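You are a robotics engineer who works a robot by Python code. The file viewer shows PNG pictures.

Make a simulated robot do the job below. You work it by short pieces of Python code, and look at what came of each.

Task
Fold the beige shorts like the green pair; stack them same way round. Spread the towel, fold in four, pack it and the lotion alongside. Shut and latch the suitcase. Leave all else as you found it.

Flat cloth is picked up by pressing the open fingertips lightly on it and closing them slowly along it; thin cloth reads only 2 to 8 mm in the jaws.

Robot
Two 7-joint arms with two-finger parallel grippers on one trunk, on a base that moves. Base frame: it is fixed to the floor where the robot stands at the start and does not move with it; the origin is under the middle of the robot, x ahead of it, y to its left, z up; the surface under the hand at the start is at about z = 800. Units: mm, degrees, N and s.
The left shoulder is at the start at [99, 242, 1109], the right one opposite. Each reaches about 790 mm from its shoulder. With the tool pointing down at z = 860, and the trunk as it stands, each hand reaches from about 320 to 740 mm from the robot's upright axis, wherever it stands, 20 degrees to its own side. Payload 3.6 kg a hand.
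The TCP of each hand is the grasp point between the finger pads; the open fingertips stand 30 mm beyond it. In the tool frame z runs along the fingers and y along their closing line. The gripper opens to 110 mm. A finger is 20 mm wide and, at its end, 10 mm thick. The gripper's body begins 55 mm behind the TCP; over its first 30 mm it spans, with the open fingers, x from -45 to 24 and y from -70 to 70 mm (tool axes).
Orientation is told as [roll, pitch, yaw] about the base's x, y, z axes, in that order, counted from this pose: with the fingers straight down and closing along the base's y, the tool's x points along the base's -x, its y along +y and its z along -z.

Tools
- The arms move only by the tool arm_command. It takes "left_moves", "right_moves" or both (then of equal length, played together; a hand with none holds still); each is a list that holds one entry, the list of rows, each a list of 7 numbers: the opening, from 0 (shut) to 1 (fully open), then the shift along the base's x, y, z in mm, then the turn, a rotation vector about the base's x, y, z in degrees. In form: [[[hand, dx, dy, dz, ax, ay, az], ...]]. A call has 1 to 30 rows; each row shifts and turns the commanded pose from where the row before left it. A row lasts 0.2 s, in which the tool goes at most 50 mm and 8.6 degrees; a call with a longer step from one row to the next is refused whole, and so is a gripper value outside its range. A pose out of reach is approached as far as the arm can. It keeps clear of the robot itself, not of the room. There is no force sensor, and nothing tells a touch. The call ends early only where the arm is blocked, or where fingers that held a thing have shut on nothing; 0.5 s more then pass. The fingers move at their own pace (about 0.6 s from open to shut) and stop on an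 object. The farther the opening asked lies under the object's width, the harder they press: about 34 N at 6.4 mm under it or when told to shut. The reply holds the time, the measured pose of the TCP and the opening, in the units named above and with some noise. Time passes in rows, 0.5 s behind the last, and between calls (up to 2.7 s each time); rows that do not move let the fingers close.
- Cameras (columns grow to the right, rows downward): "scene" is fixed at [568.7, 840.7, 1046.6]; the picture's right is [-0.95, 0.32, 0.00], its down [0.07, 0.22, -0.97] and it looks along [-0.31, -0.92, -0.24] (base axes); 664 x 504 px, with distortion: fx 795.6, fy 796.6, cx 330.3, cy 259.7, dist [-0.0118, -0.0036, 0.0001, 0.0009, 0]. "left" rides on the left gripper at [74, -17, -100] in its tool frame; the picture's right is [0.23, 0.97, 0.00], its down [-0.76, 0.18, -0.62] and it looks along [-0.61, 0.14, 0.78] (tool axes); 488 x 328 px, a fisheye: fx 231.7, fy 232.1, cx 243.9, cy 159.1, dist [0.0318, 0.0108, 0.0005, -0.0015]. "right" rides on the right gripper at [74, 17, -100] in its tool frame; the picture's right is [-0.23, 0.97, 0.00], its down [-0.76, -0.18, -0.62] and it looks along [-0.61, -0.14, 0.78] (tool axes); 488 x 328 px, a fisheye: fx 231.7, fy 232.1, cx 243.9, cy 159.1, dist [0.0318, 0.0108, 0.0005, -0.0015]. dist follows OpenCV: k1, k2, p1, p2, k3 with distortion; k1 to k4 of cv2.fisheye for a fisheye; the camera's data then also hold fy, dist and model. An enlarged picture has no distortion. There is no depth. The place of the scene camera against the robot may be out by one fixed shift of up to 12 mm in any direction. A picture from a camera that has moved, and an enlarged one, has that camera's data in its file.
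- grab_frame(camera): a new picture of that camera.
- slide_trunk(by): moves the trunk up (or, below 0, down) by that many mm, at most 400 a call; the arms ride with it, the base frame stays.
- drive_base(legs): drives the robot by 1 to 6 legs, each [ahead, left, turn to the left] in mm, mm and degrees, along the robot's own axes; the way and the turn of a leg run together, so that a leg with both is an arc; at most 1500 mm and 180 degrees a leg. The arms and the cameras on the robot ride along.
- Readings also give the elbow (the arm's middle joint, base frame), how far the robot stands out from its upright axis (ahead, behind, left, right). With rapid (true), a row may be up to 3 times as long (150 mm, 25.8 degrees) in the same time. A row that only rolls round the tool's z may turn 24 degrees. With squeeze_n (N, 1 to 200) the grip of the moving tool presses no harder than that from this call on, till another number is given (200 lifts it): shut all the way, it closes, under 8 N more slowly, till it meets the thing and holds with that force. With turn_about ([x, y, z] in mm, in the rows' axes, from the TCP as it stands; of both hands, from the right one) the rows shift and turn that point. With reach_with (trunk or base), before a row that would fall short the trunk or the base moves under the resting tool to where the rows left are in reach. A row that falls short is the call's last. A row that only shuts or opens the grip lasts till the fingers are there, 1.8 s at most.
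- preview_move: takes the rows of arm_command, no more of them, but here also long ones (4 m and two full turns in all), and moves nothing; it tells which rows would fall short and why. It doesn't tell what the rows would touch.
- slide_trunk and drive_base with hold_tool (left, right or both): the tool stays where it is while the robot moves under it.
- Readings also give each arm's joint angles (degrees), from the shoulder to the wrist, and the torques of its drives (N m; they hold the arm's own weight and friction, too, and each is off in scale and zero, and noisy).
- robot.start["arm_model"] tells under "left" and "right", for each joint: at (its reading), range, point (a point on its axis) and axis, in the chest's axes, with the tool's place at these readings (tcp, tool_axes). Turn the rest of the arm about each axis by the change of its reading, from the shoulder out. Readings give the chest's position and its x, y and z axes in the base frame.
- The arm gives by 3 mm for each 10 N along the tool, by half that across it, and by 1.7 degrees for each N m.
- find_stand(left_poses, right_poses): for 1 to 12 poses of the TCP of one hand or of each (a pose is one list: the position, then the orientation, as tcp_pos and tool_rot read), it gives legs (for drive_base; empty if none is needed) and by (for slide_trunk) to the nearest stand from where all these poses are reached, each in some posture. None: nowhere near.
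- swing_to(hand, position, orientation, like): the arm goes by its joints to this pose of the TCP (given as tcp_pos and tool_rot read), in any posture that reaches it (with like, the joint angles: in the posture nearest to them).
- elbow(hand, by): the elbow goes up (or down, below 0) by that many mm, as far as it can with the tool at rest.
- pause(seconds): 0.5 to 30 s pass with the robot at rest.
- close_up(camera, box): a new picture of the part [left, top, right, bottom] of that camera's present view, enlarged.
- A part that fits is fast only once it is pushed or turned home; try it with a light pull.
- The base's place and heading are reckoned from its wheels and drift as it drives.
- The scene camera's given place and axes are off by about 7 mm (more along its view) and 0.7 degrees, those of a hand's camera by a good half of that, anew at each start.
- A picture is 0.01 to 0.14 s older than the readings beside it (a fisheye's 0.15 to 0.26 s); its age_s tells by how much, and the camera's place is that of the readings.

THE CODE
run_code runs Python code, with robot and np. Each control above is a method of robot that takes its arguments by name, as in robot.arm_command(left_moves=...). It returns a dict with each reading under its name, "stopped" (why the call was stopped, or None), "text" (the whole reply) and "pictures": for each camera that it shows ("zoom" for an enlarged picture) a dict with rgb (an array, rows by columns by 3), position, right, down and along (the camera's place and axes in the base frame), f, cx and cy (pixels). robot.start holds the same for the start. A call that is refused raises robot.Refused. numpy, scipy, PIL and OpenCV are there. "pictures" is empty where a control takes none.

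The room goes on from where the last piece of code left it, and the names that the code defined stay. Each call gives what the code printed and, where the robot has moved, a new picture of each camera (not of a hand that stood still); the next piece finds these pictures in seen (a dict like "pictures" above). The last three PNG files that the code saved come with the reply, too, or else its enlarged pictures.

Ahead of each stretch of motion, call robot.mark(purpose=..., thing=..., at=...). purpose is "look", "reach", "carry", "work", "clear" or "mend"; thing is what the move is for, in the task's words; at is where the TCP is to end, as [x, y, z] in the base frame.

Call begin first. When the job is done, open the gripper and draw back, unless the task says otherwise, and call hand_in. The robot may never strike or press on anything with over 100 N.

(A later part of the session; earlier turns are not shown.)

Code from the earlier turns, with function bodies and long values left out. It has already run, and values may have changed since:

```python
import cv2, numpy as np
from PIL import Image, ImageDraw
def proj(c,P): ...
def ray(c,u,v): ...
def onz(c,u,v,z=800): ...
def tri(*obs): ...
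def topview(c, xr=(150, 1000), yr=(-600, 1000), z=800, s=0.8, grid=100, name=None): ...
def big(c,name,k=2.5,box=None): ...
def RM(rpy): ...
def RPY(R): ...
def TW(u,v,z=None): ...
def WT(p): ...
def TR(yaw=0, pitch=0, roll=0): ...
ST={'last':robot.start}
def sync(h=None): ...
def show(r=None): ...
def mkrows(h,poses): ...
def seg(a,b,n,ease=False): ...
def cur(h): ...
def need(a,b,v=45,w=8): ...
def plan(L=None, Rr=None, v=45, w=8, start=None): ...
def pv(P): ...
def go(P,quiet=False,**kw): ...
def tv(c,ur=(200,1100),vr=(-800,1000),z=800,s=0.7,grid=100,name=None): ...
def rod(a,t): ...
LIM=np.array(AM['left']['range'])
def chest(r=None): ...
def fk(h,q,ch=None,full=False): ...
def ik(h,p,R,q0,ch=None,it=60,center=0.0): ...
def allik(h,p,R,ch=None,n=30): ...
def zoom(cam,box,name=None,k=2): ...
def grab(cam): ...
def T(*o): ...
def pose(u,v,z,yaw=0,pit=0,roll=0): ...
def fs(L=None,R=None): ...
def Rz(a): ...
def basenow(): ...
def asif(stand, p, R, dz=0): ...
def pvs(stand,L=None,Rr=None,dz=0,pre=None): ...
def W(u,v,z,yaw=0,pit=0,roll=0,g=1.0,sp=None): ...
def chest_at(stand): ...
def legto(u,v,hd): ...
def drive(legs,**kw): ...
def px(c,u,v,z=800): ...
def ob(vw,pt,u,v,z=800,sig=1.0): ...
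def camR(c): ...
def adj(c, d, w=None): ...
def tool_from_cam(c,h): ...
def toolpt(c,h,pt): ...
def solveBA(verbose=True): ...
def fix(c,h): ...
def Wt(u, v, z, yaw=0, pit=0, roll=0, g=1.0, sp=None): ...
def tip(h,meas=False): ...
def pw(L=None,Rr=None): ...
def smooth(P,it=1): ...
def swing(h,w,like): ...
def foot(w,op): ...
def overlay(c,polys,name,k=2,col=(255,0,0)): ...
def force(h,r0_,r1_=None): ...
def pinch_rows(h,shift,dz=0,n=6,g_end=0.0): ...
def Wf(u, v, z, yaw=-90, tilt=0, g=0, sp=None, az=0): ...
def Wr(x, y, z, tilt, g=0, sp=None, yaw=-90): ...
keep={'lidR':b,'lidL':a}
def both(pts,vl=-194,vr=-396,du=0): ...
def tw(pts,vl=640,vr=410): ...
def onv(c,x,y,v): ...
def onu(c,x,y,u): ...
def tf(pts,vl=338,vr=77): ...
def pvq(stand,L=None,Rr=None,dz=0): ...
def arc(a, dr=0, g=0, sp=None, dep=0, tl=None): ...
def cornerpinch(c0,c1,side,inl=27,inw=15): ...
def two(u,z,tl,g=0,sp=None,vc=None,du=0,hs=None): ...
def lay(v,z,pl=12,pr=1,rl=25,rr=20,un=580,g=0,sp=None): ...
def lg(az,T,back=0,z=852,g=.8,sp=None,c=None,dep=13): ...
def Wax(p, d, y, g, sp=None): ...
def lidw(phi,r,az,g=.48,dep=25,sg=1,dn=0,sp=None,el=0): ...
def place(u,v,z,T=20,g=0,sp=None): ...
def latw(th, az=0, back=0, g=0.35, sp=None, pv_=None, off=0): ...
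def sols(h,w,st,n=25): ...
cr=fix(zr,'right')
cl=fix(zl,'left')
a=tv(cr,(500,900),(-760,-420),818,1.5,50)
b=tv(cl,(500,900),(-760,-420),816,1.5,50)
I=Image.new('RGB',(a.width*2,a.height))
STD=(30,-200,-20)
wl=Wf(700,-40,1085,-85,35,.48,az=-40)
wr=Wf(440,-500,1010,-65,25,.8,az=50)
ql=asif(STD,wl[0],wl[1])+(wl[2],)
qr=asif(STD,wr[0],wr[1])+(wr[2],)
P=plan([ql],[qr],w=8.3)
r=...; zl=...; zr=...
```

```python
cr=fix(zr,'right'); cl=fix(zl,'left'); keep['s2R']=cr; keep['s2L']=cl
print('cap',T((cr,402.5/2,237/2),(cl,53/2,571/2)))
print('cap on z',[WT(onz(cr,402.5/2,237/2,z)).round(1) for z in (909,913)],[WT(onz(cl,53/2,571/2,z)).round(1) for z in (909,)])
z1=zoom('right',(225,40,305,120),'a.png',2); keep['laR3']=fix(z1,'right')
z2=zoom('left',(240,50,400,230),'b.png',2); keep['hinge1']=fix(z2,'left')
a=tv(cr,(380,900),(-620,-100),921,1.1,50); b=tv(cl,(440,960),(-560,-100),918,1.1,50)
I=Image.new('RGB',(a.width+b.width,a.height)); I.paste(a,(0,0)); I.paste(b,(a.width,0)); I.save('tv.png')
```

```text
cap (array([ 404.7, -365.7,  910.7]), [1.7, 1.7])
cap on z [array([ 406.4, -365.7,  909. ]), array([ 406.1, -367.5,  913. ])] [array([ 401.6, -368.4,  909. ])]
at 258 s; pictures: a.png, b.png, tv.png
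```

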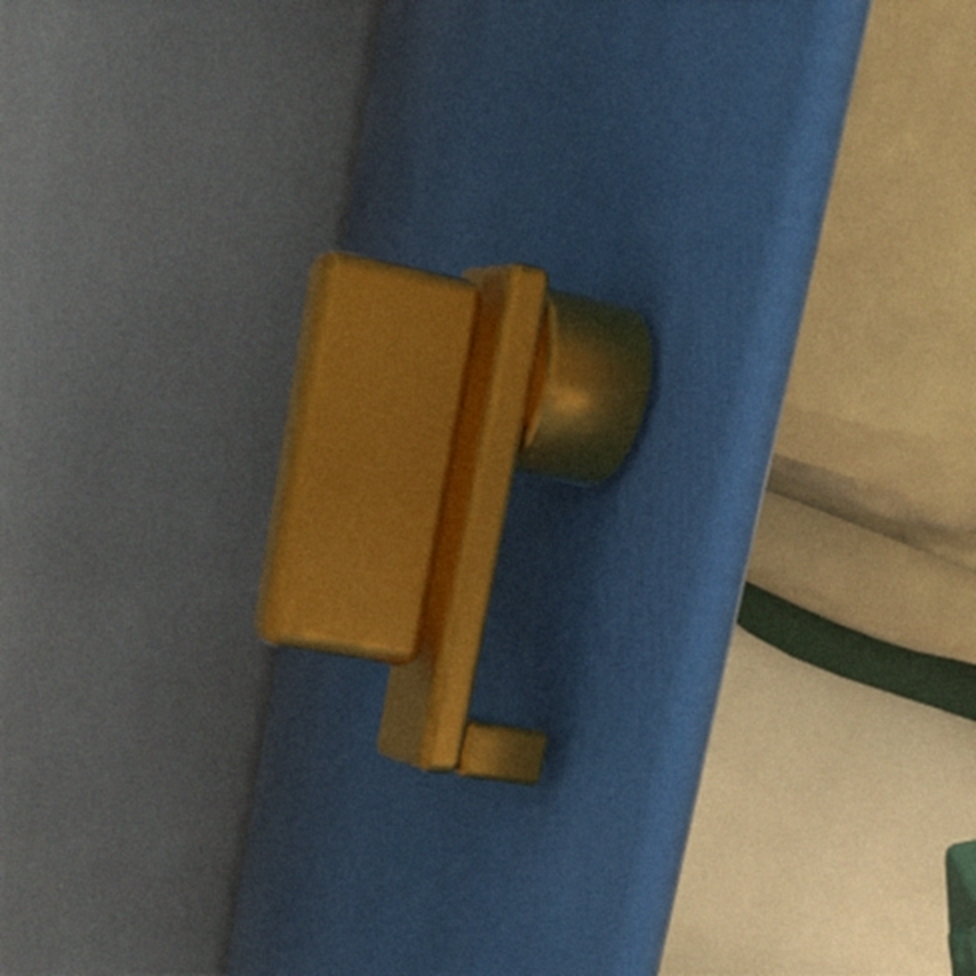

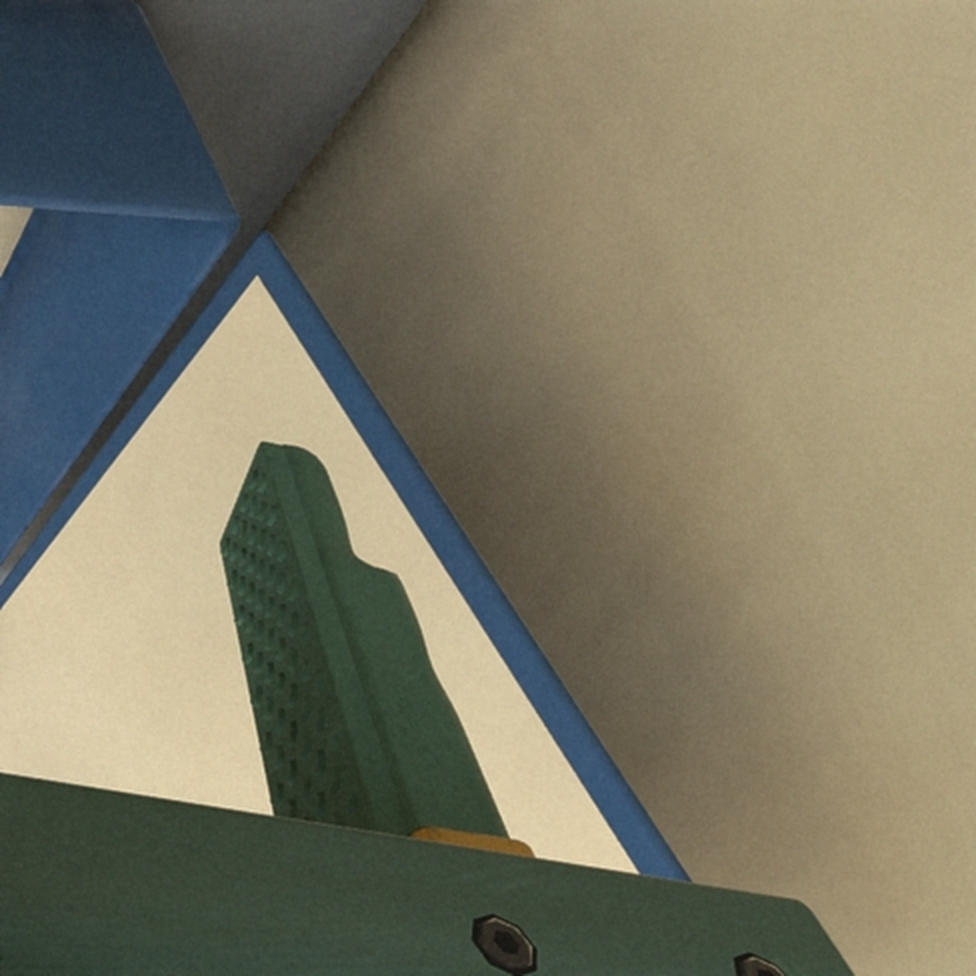

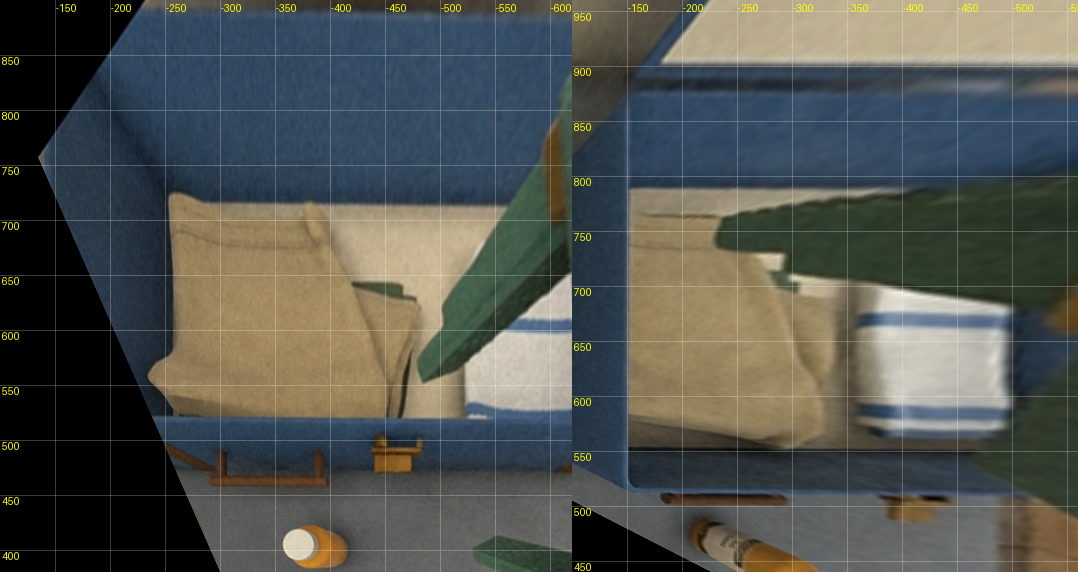

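```python
c=keep['laR3']
print([WT(onz(c,x/2,y/2,897)).round(0)[:2].tolist() for x,y in ((325,255),(265,635),(412,655),(477,290))], 'before: (480,-431),(480,-468),(497,-468),(497,-431)')
tv(cr,(500,760),(-620,-400),815,2.5,25,'tv.png')
LO=np.array([405.5,-366.5]); AZ=62; TT=78; ZG=855
def bot(u,v,z,yaw=-4,t=12,g=0,sp=None,dep=13):
    # (u,v,z): the gripped point of the bottle's axis
    d=np.array([np.sin(np.radians(t))*np.cos(np.radians(yaw)),np.sin(np.radians(t))*np.sin(np.radians(yaw)),-np.cos(np.radians(t))])
    p=np.array([u,v,z])+dep*d
    return Wf(p[0],p[1],p[2],yaw,t,g,sp,az=yaw)
pre=[Wf(395,-470,925,-95,55,.72,az=58),lg(AZ,TT,75,ZG,.7,30)]
seq=pre+[lg(AZ,TT,0,ZG,.7),lg(AZ,70,0,930,0),Wf(450,-420,1000,-85,40,0,az=50),bot(560,-495,985,-20,16),bot(592,-505,930),bot(592,-505,836)]
pw(None,seq)
```

```text
[[480.0, -437.0], [480.0, -474.0], [497.0, -474.0], [497.0, -437.0]] before: (480,-431),(480,-468),(497,-468),(497,-431)
every row is in reach
at 258 s; pictures: scene, tv.png
```

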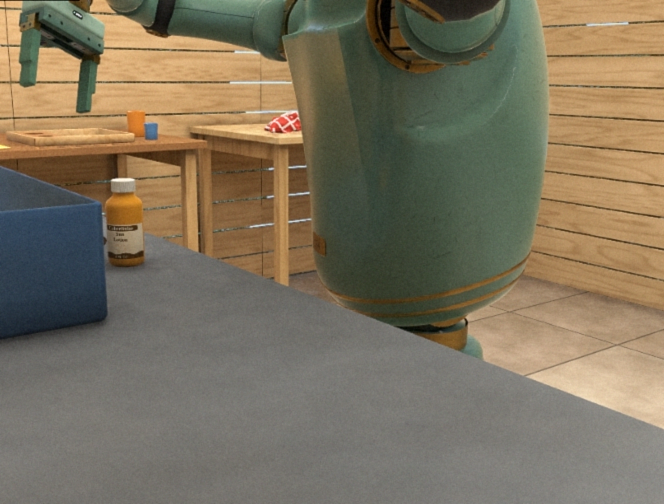

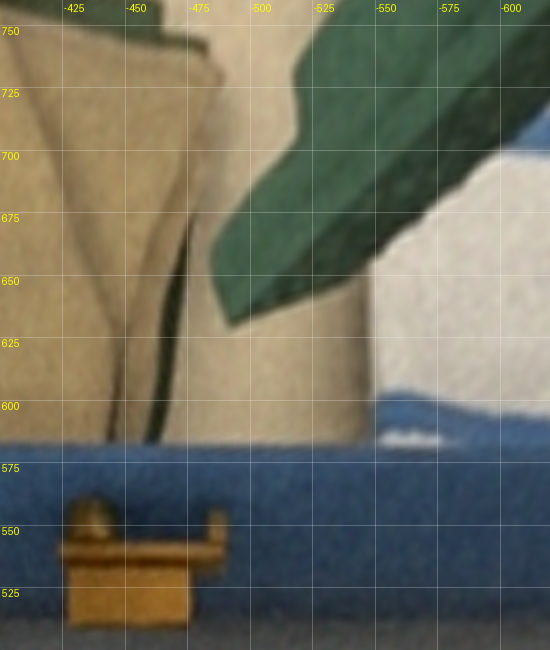

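```python
robot.mark(purpose='reach',thing='lotion',at=[float(x) for x in lg(AZ,TT,0,ZG)[0]])
P=smooth(plan(None,pre,w=8.3)); pv(P); r=go(P)
zr=zoom('right',(120,20,370,230),None); cr=fix(zr,'right')
th=np.radians(np.arange(0,361,20))
circ=lambda c,r_,z:[TW(c[0]+r_*np.cos(a),c[1]+r_*np.sin(a),z) for a in th]
overlay(cr,[circ(LO,24.5,804),circ(LO,24.5,880),circ(LO,15,912)],'r.png'); zs=zoom('scene',(40,120,260,290),'s.png',1.5)
```

```text
11 rows: every row is in reach
t 260.5 stopped None base [92.0, -182.8, -0.2] trunk [-225.0, 538.0]
  left uvz [ 682.7  -27.9 1109.9] rpy(table) [ 26.5 -24.  -90.4] open 52.5 cmd [ 682.9  -27.5 1109.6] q [ 104.   71.  -62.  100.  121. -101.   -4.] elb [ 415.1  216.8 1124.1]
  right uvz [ 363.1 -446.8  874.2] rpy(table) [   0.1   78.  -118. ] open 78.9 cmd [ 363.3 -446.   874.1] q [ 47.  66. -66. 123. -44.  29. -99.] elb [  34.5 -754.7  987.2]
at 260 s; pictures: scene, right, r.png, s.png
```

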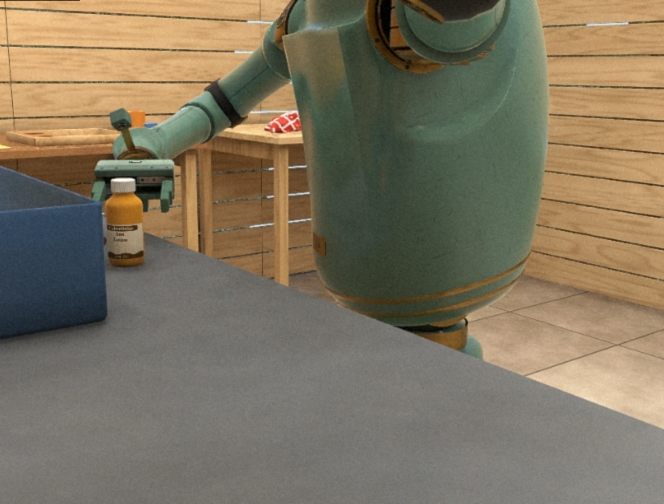

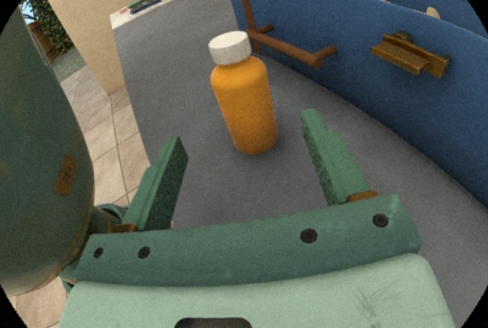

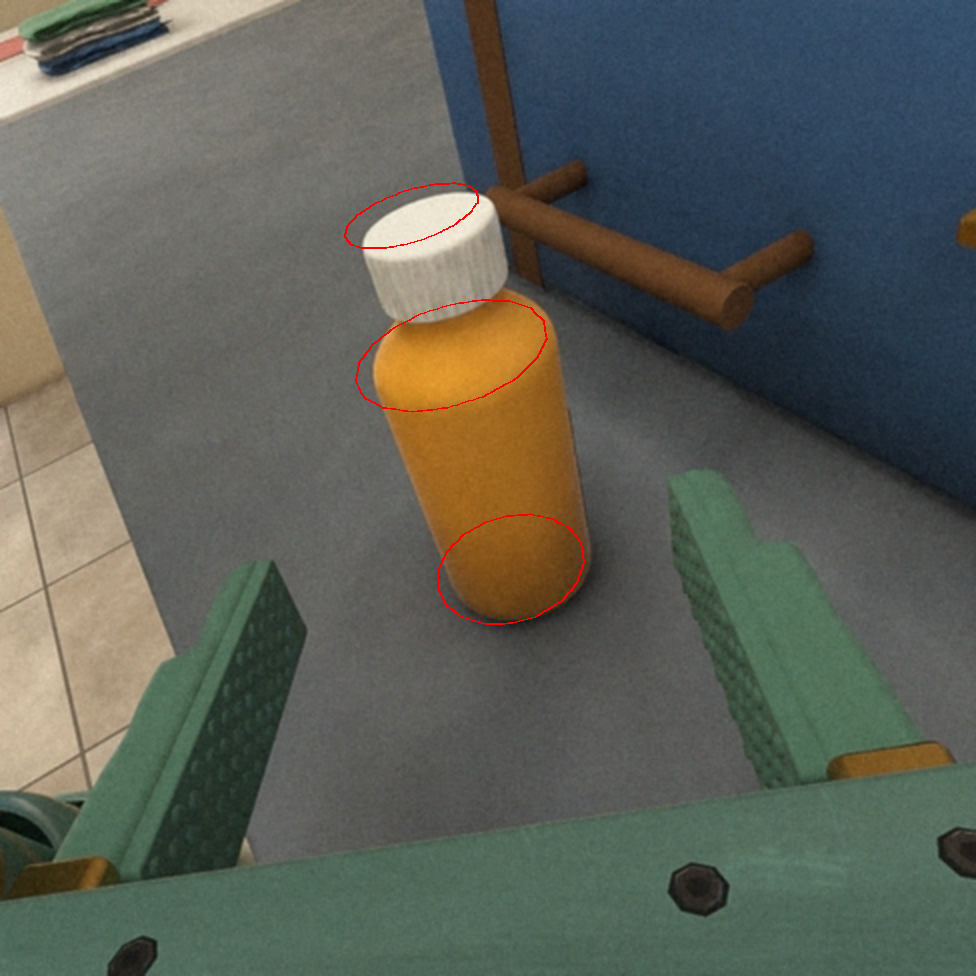

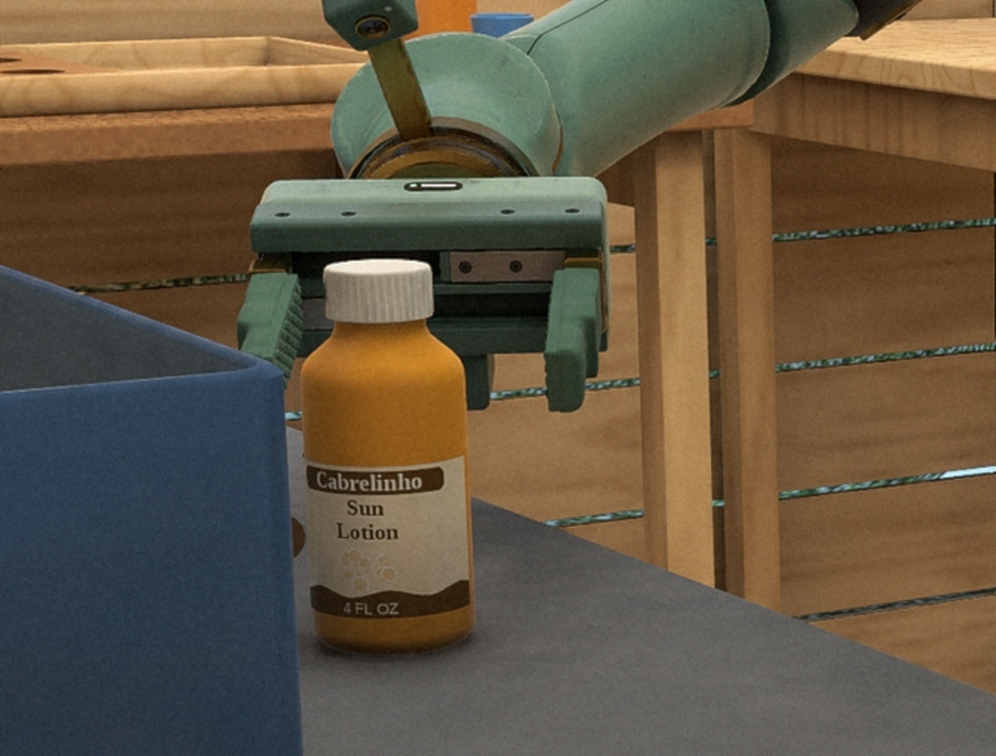

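```python
keep['laR4']=fix(zoom('right',(365,20,460,90),'a.png',2),'right')
p,e=T((cr,428.5/2,226/2),(keep['s2R'],402.5/2,237/2)); print(p,e)
q=WT(onz(cr,428.5/2,226/2,p[2])); print(q)
LO=np.array([np.clip(q[0],405,412),np.clip(q[1],-372,-363)]); print(LO)
P=plan(None,[lg(AZ,TT,30,ZG,.7,25,dep=14),lg(AZ,TT,0,ZG,.7,15,dep=14)]); r=go(P,quiet=True)
w=P['right'][-1]; r=go({'right':[(w[0],w[1],0.0)]},squeeze_n=14)
zr=zoom('right',(120,20,370,230),'r.png',2)
```

```text
[ 407.6 -366.1  908.3] [1.4, 1.4]
[ 408.7 -367.   908.3]
[ 408.7 -367. ]
t 263.8 stopped None base [92.0, -182.8, -0.2] trunk [-225.0, 538.0]
  left uvz [ 682.6  -27.8 1109.9] rpy(table) [ 26.5 -24.  -90.4] open 52.5 cmd [ 682.9  -27.5 1109.6] q [ 104.   71.  -62.  100.  121. -102.   -4.] elb [ 416.   216.5 1124. ]
  right uvz [ 401.1 -381.   858.9] rpy(table) [  -0.3   77.9 -118.3] open 44.1 cmd [ 401.4 -380.8  858.3] q [ 58.  53. -80. 119. -52.  17. -85.] elb [ 104.9 -735.   963.1]
at 264 s; pictures: scene, right, a.png, r.png
```

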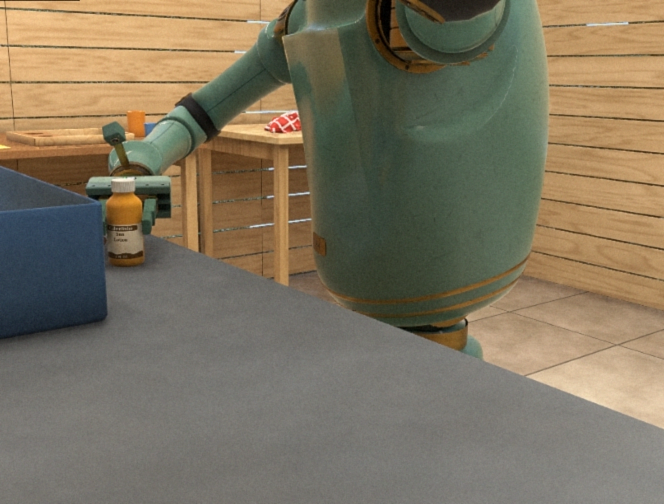

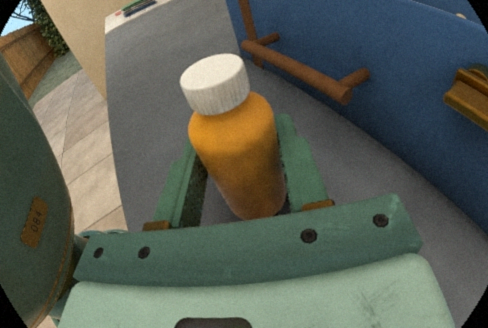

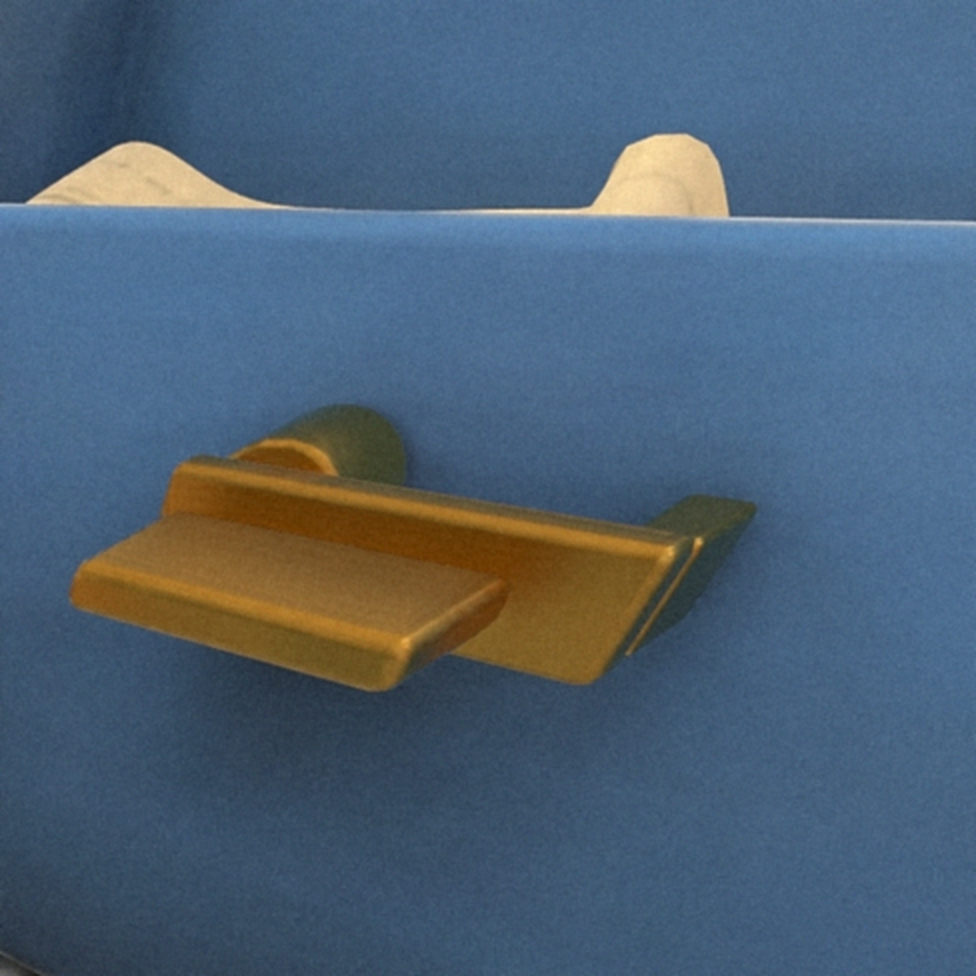

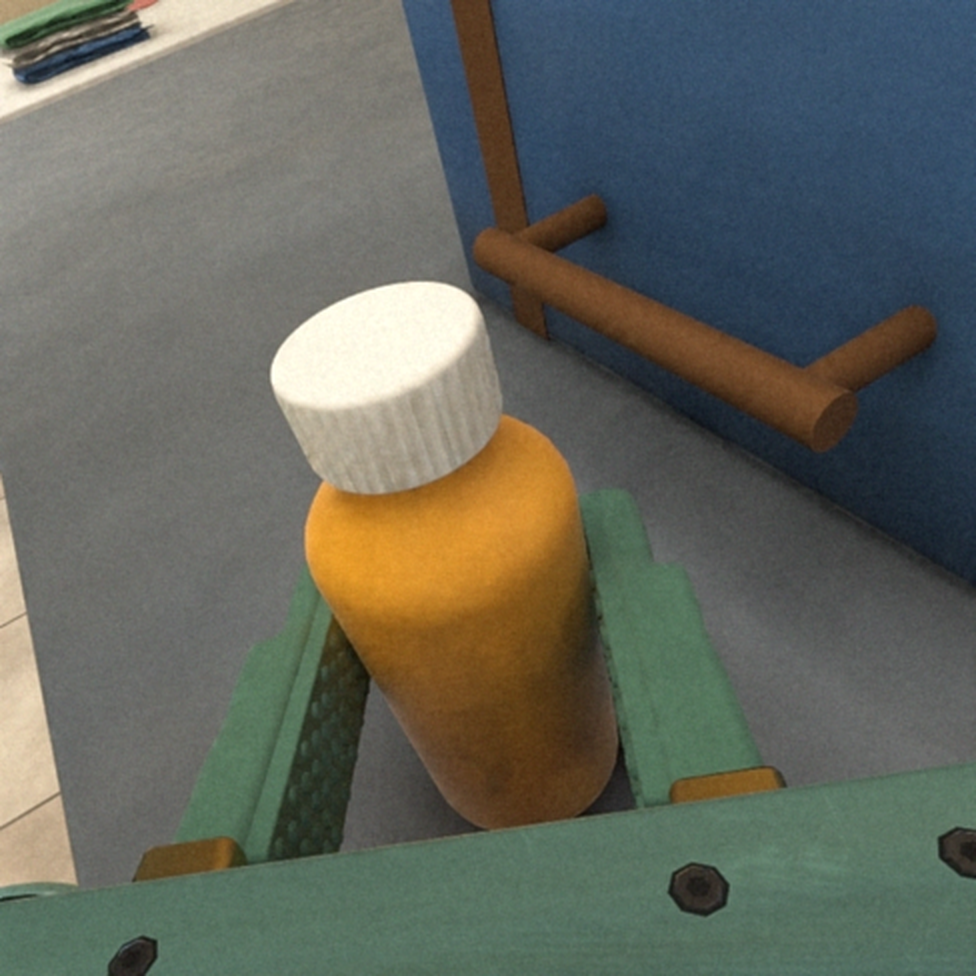

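```python
robot.mark(purpose='carry',thing='lotion',at=[float(x) for x in bot(594,-507,834,dep=14)[0]])
seq=[lg(AZ,76,0,880,0,20,dep=14),lg(AZ-2,64,0,965,0,dep=14),Wf(465,-415,1010,-85,40,0,az=50),bot(570,-495,985,-22,16,dep=14),bot(594,-507,900,dep=14,sp=30)]
P=smooth(plan(None,seq,w=8.3)); r=robot.preview_move(right_moves=[mkrows('right',P['right'])]); print(len(P['right']),r['text'])
if 'every row is in reach' in r['text']:
    r=go(P); fr=ST['last']
    zr=zoom('right',(60,0,430,230),'r.png',2)
```

```text
23 every row is in reach
t 269.1 stopped None base [92.0, -182.8, -0.2] trunk [-225.0, 538.0]
  left uvz [ 682.9  -27.9 1109.9] rpy(table) [ 26.5 -24.  -90.4] open 52.5 cmd [ 682.9  -27.5 1109.6] q [ 104.   71.  -62.  100.  121. -102.   -4.] elb [ 416.   216.5 1124. ]
  right uvz [ 591.2 -508.   915.6] rpy(table) [ -0.1 -11.9  -4. ] open 43.8 cmd [ 590.7 -506.8  915.7] q [ 123.   13. -127.   73.  -86.   68. -163.] elb [ 299.1 -610.3 1197.9]
at 269 s; pictures: scene, right, r.png
```

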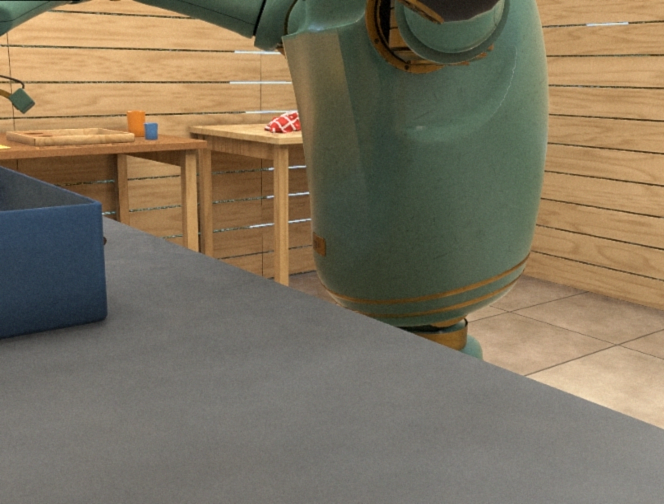

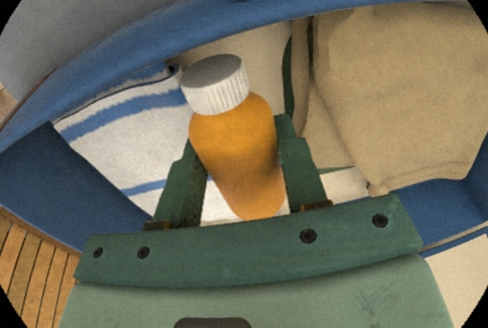

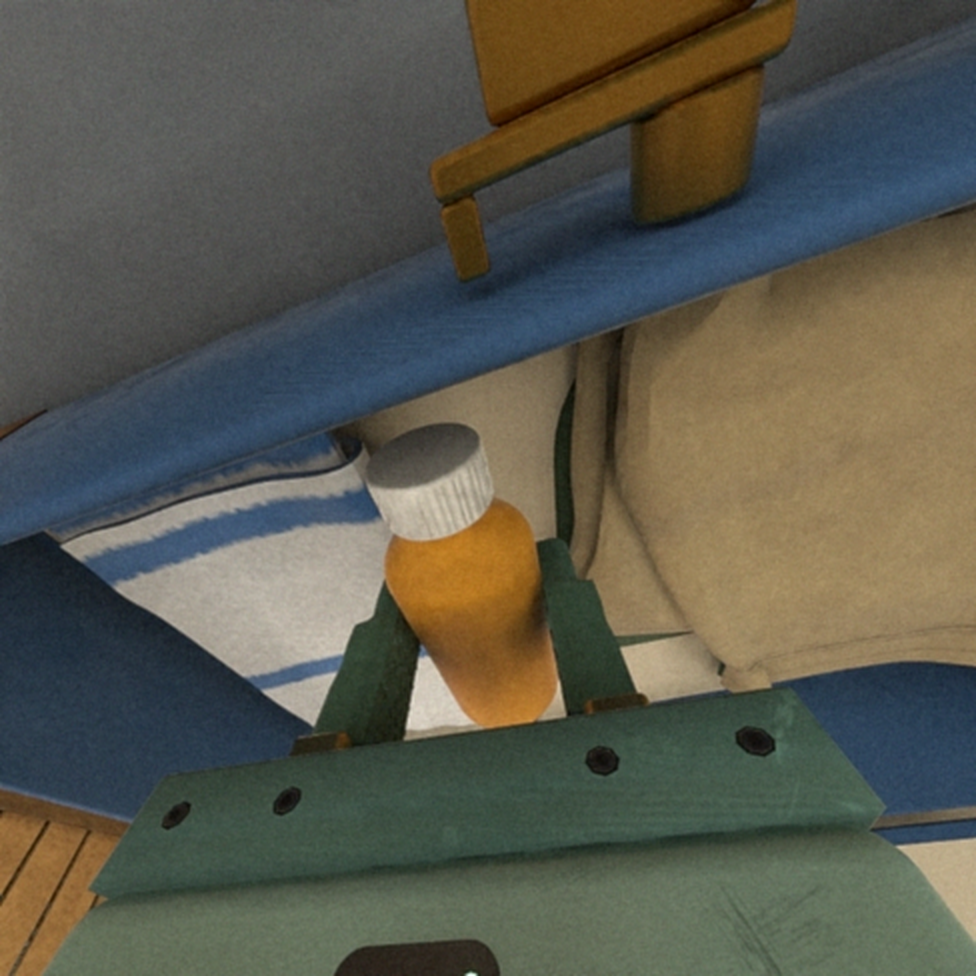

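```python
cr=fix(zr,'right'); keep['laR5']=cr; print(WT(cr['position']))
print([WT(onz(cr,x/2,y/2,z)).round(0).tolist() for x,y,z in ((365,455,826),(555,440,815),(557,510,815))])
P=plan(None,[bot(594,-507,850,dep=14,sp=22),bot(594,-507,833.5,dep=14,sp=7)]); pv(P); r=go(P)
print(force('right',fr), tip('right',True), tip('right'))
zr=zoom('right',(60,0,430,230),'r.png',2)
```

```text
[ 498.7 -481.3  994.4]
[[569.0, -548.0, 826.0], [594.0, -468.0, 815.0], [631.0, -473.0, 815.0]]
6 rows: every row is in reach
t 270.7 stopped None base [92.0, -182.8, -0.2] trunk [-225.0, 538.0]
  left uvz [ 683.1  -27.8 1109.6] rpy(table) [ 26.5 -24.  -90.4] open 52.5 cmd [ 682.9  -27.5 1109.6] q [ 104.   71.  -62.  100.  121. -102.   -4.] elb [ 416.   216.5 1124. ]
  right uvz [ 590.6 -507.1  849. ] rpy(table) [ -0.1 -11.9  -4.1] open 43.8 cmd [ 590.7 -506.8  849.2] q [ 116.   12. -128.   72.  -89.   61. -159.] elb [ 311.5 -608.1 1158.8]
(array([ 4.4,  0.9, -4.9]), [1.78, 0.78, -0.04, 0.87, -0.05, -0.1, -0.06]) [ 596.8 -507.6  819.6] [ 596.9 -507.2  819.8]
at 271 s; pictures: scene, right, r.png
```

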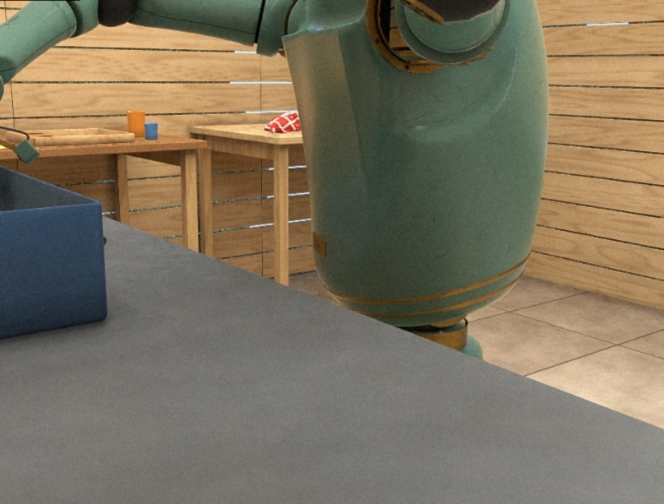

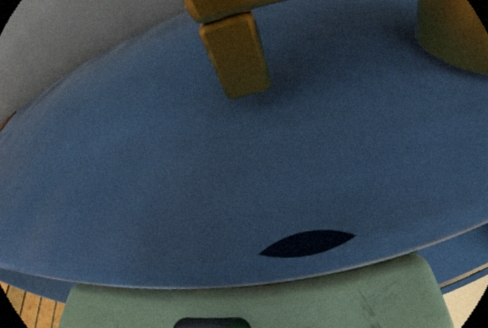

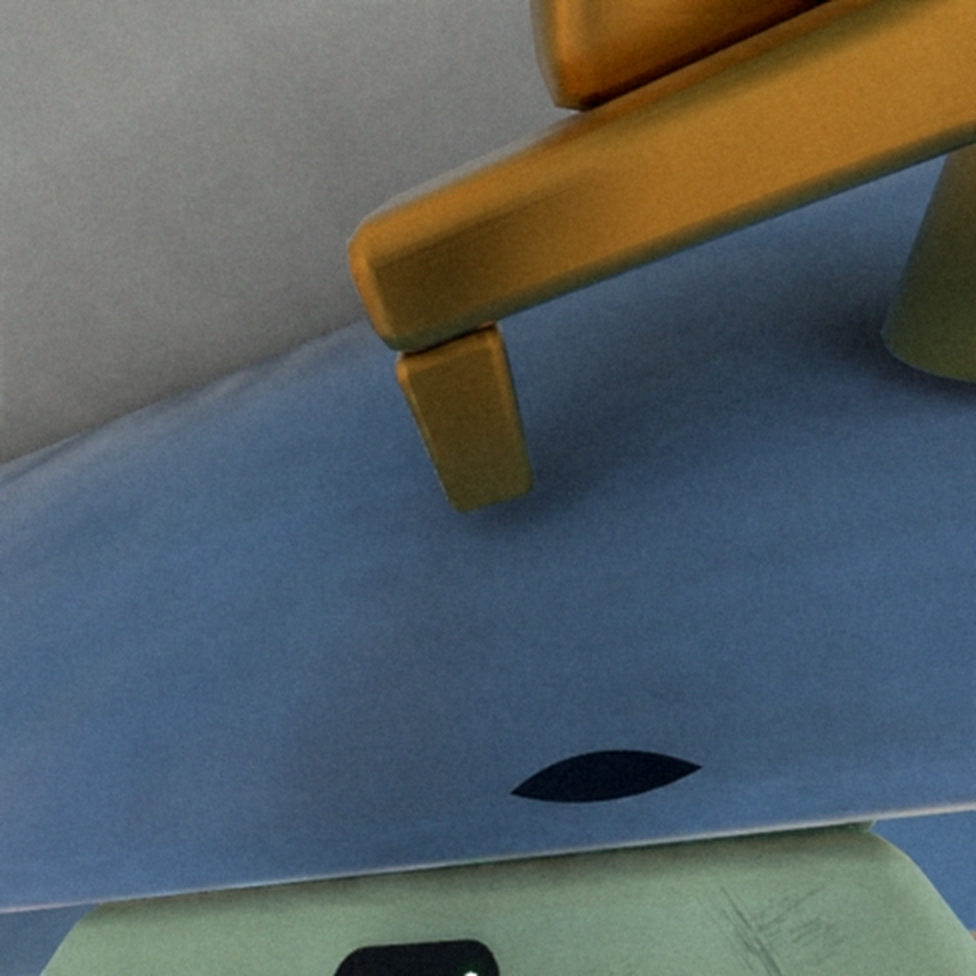

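```python
f0=ST['last']
r=go(plan(None,[bot(594,-507,830,dep=14,sp=4)]),quiet=True); print(force('right',f0), tip('right',True), tip('right'))
robot.mark(purpose='clear',thing='lotion',at=[float(x) for x in bot(585,-510,985,dep=14)[0]])
w=bot(594,-507,830,dep=14,g=.53); r=go({'right':[w]},quiet=True); print(r['right_opening'])
P=smooth(plan(None,[bot(594,-507,880,dep=14,g=.53,sp=20),bot(580,-512,985,-12,12,dep=14,g=.53)])); r=go(P)
zr=zoom('right',(60,0,430,230),'r.png',2)
c=keep['hinge1']
for v in (-147,-153):
    print(v,[onv(c,x/2,y/2,v).round(0)[[0,2]].tolist() for x,y in ((240,216),(268,230),(690,880),(258,275),(640,872))])
```

```text
(array([-1.4,  0.1,  4.1]), [-2.13, 0.21, -0.33, -0.13, 0.13, 0.23, 0.03]) [ 597.2 -507.8  817. ] [ 596.9 -507.2  816.3]
57.9
t 273.7 stopped None base [92.0, -182.8, -0.2] trunk [-225.0, 538.0]
  left uvz [ 683.   -27.8 1109.4] rpy(table) [ 26.5 -24.  -90.4] open 52.5 cmd [ 682.9  -27.5 1109.6] q [ 104.   71.  -62.  100.  121. -101.   -4.] elb [ 416.   216.5 1124. ]
  right uvz [ 576.9 -511.9 1000.9] rpy(table) [  0.4 -11.8 -12.1] open 57.9 cmd [ 576.7 -511.3 1000.7] q [ 133.   15. -124.   76.  -85.   78. -160.] elb [ 275.6 -613.6 1244.9]
-147 [[873.0, 921.0], [883.0, 927.0], [930.0, 1186.0], [868.0, 949.0], [910.0, 1178.0]]
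-153 [[879.0, 915.0], [890.0, 921.0], [938.0, 1186.0], [875.0, 943.0], [918.0, 1179.0]]
at 274 s; pictures: scene, right, r.png
```

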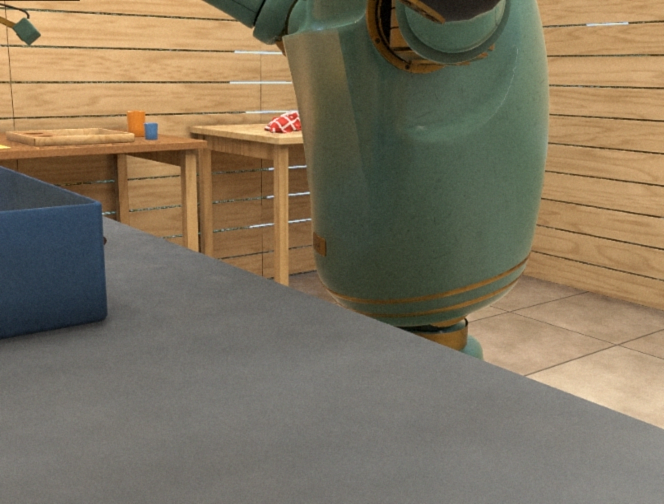

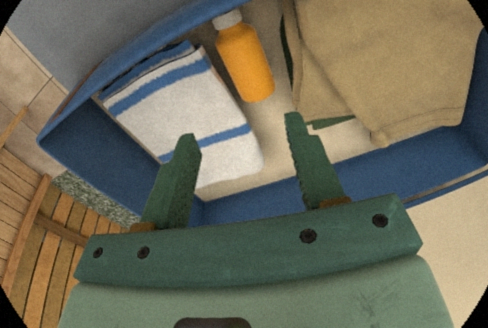

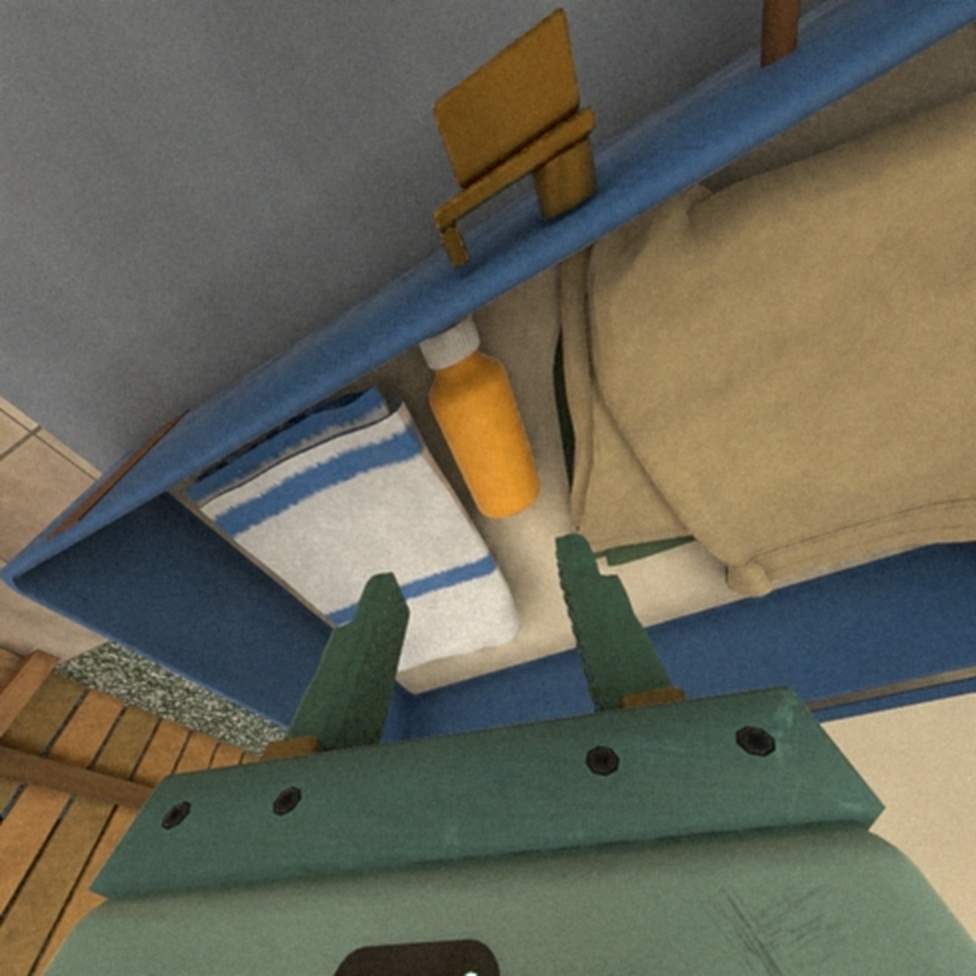

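```python
z1=zoom('right',(270,0,488,170),'a.png',2); z2=zoom('left',(60,50,260,190),'b.png',2)
keep['fR']=fix(z1,'right'); keep['fL']=fix(z2,'left')
tv(keep['s2R'],(500,900),(-520,-130),835,2,50,'tv.png')
```

```text
at 274 s; pictures: a.png, b.png, tv.png
```

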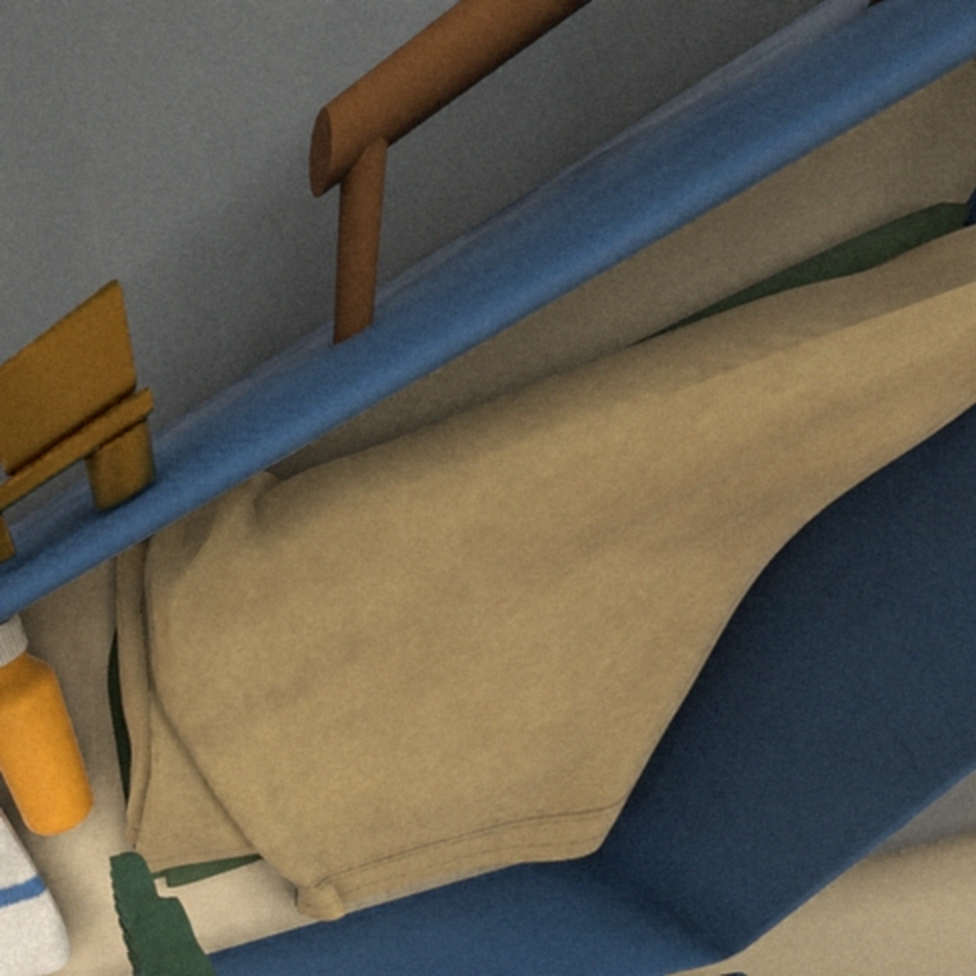

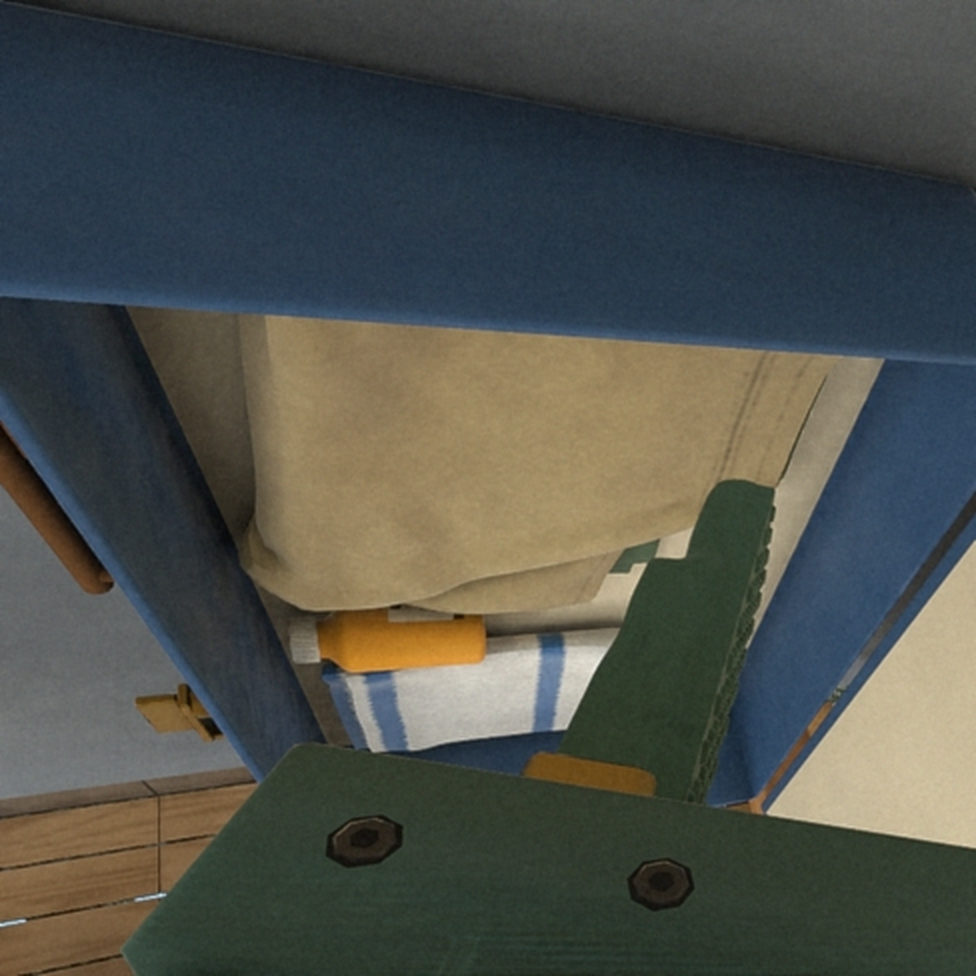

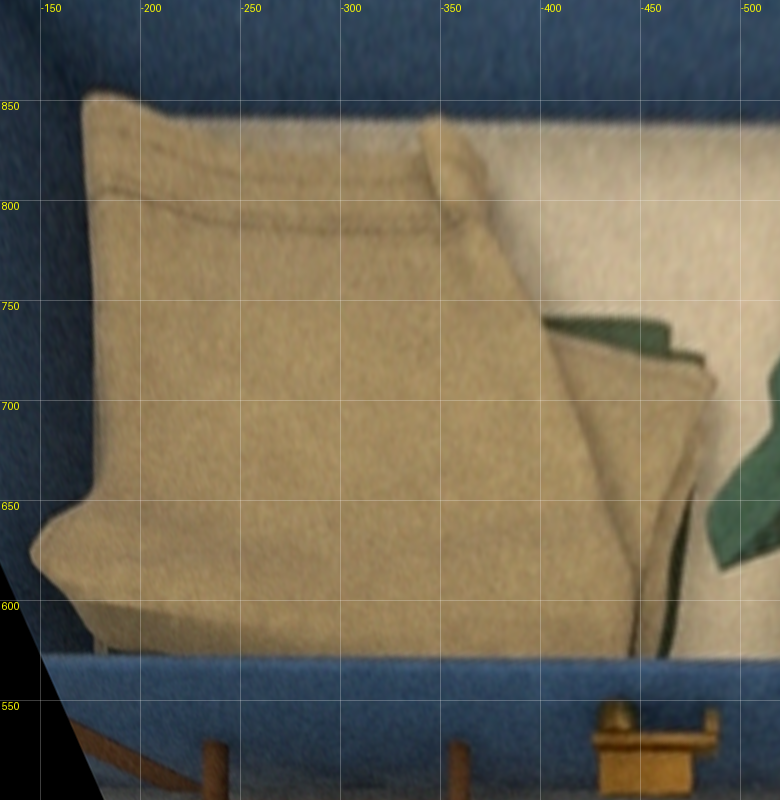

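```python
HG=np.array([881,922.]); VE=-150; THK=8
def cage(phi,r,az,o=18,c=6,gap=5,back=0,sp=None,w=None,sg=1):
    f=np.radians(phi); er=np.array([-np.cos(f),0,np.sin(f)]); n=np.array([np.sin(f),0,np.cos(f)]); t=np.array([0,-1.,0])
    a=np.radians(az); d=np.array([np.cos(a),np.sin(a),0])
    al=np.arctan2(d@n,d@t)     # slant of the fingers against the lid, across its edge
    if w is None: w=(THK+c+(o*np.sin(al)+gap)/np.cos(al))/np.cos(al)
    p=np.array([HG[0],VE,HG[1]])+r*er+(o+w*np.sin(al)/2)*t+(w*np.cos(al)/2-THK/2-c)*n-back*d
    y=np.cos(al)*n-np.sin(al)*t
    return Wax(p,d,sg*y,float(w/110),sp)
azf=lambda phi: np.interp(phi,[0,60,100.5],[-70,-62,-47])
for r_ in (230,260,290):
    L=[cage(100.5,r_,-47,back=80),cage(100.5,r_,-47)]+[cage(p,r_,azf(p)) for p in (85,70,50,25,3)]+[cage(3,r_,-70,back=50)]
    print(r_,[round(x[2]*110) for x in L]); pw(L)
PV=np.array([494,-446,894.])
for az in (0,12,25):
    Rr=[Wf(440,-500,1010,-62,25,.5,az=50),Wf(410,-500,950,-118,70,.4,az=55),Wf(430,-480,915,-190,85,.35,az=35),latw(0,az,55),latw(0,az),latw(45,az),latw(100,az),latw(90,az,60)]
    print(az); pw(None,Rr)
```

```text
230 [51, 51, 43, 35, 28, 23, 19, 19]
every row is in reach
260 [51, 51, 43, 35, 28, 23, 19, 19]
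every row is in reach
290 [51, 51, 43, 35, 28, 23, 19, 19]
every row is in reach
0
every row is in reach
12
every row is in reach
25
right hand would fall short: row 8 (row 8: joint 4 at its end (1 is at the shoulder); short by 18.0 mm and 3.0 degrees; the last pose is in reach with the trunk moved by 50.0 mm; with reach_with the robot looks for a place from which the rows are in reach)
at 274 s; pictures: scene
```

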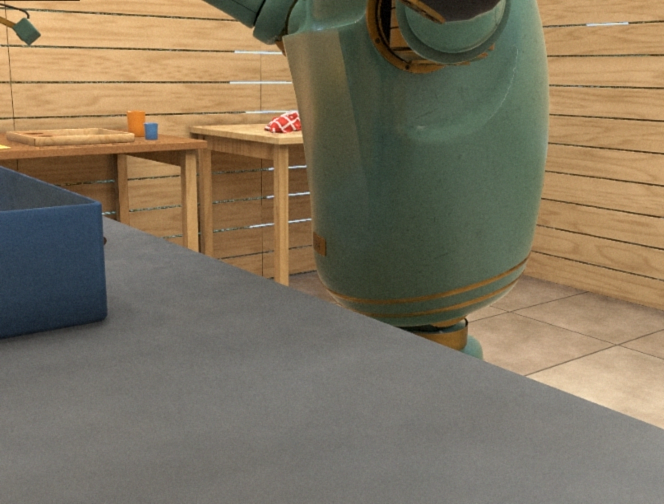

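```python
RL=290
robot.mark(purpose='reach',thing='suitcase lid',at=[float(x) for x in cage(100.5,RL,-47)[0]])
P=plan([cage(100.5,RL,-47,back=80)],None,v=30,w=6)
Q=plan(None,[Wf(450,-500,1005,-62,25,.45,az=50),Wf(420,-500,965,-105,55,.4,az=55)],w=8.3)
n=max(len(P['left']),len(Q['right'])); print(len(P['left']),len(Q['right']))
P={'left':seg(cur('left'),cage(100.5,RL,-47,back=80),n),'right':Q['right']+[Q['right'][-1]]*(n-len(Q['right']))}
P=smooth(P); pv(P); r=go(P,squeeze_n=200); fl=ST['last']
zl=zoom('left',(80,0,420,260),None); cl=fix(zl,'left'); keep['hinge2']=cl
def lidpoly(phi,off=0):
    f=np.radians(phi); er=np.array([-np.cos(f),0,np.sin(f)]); n=np.array([np.sin(f),0,np.cos(f)]); h=np.array([HG[0],VE,HG[1]])+off*n
    return [TW(*(h+er*a+np.array([0,b,0]))) for a,b in ((0,-300),(0,0),(370,0),(370,-300))]
overlay(cl,[lidpoly(100.5,4),lidpoly(100.5,-4)],'l.png')
```

```text
13 14
14 rows: every row is in reach
t 277.4 stopped None base [92.0, -182.8, -0.2] trunk [-225.0, 538.0]
  left uvz [ 867.9 -105.9 1205.9] rpy(table) [-89.1 -82.   42.1] open 52.5 cmd [ 867.3 -104.6 1205.6] q [ 92.  46. -43.  60. 115. -43. -18.] elb [ 488.1  111.  1083.2]
  right uvz [ 405.4 -521.7  982.7] rpy(table) [ 26.1  50.6 -92.7] open 42.9 cmd [ 405.9 -520.1  982.2] q [ 127.   70. -120.  124.  -60.   36.  -76.] elb [  60.1 -775.2 1146.1]
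at 277 s; pictures: scene, right, left, l.png
```

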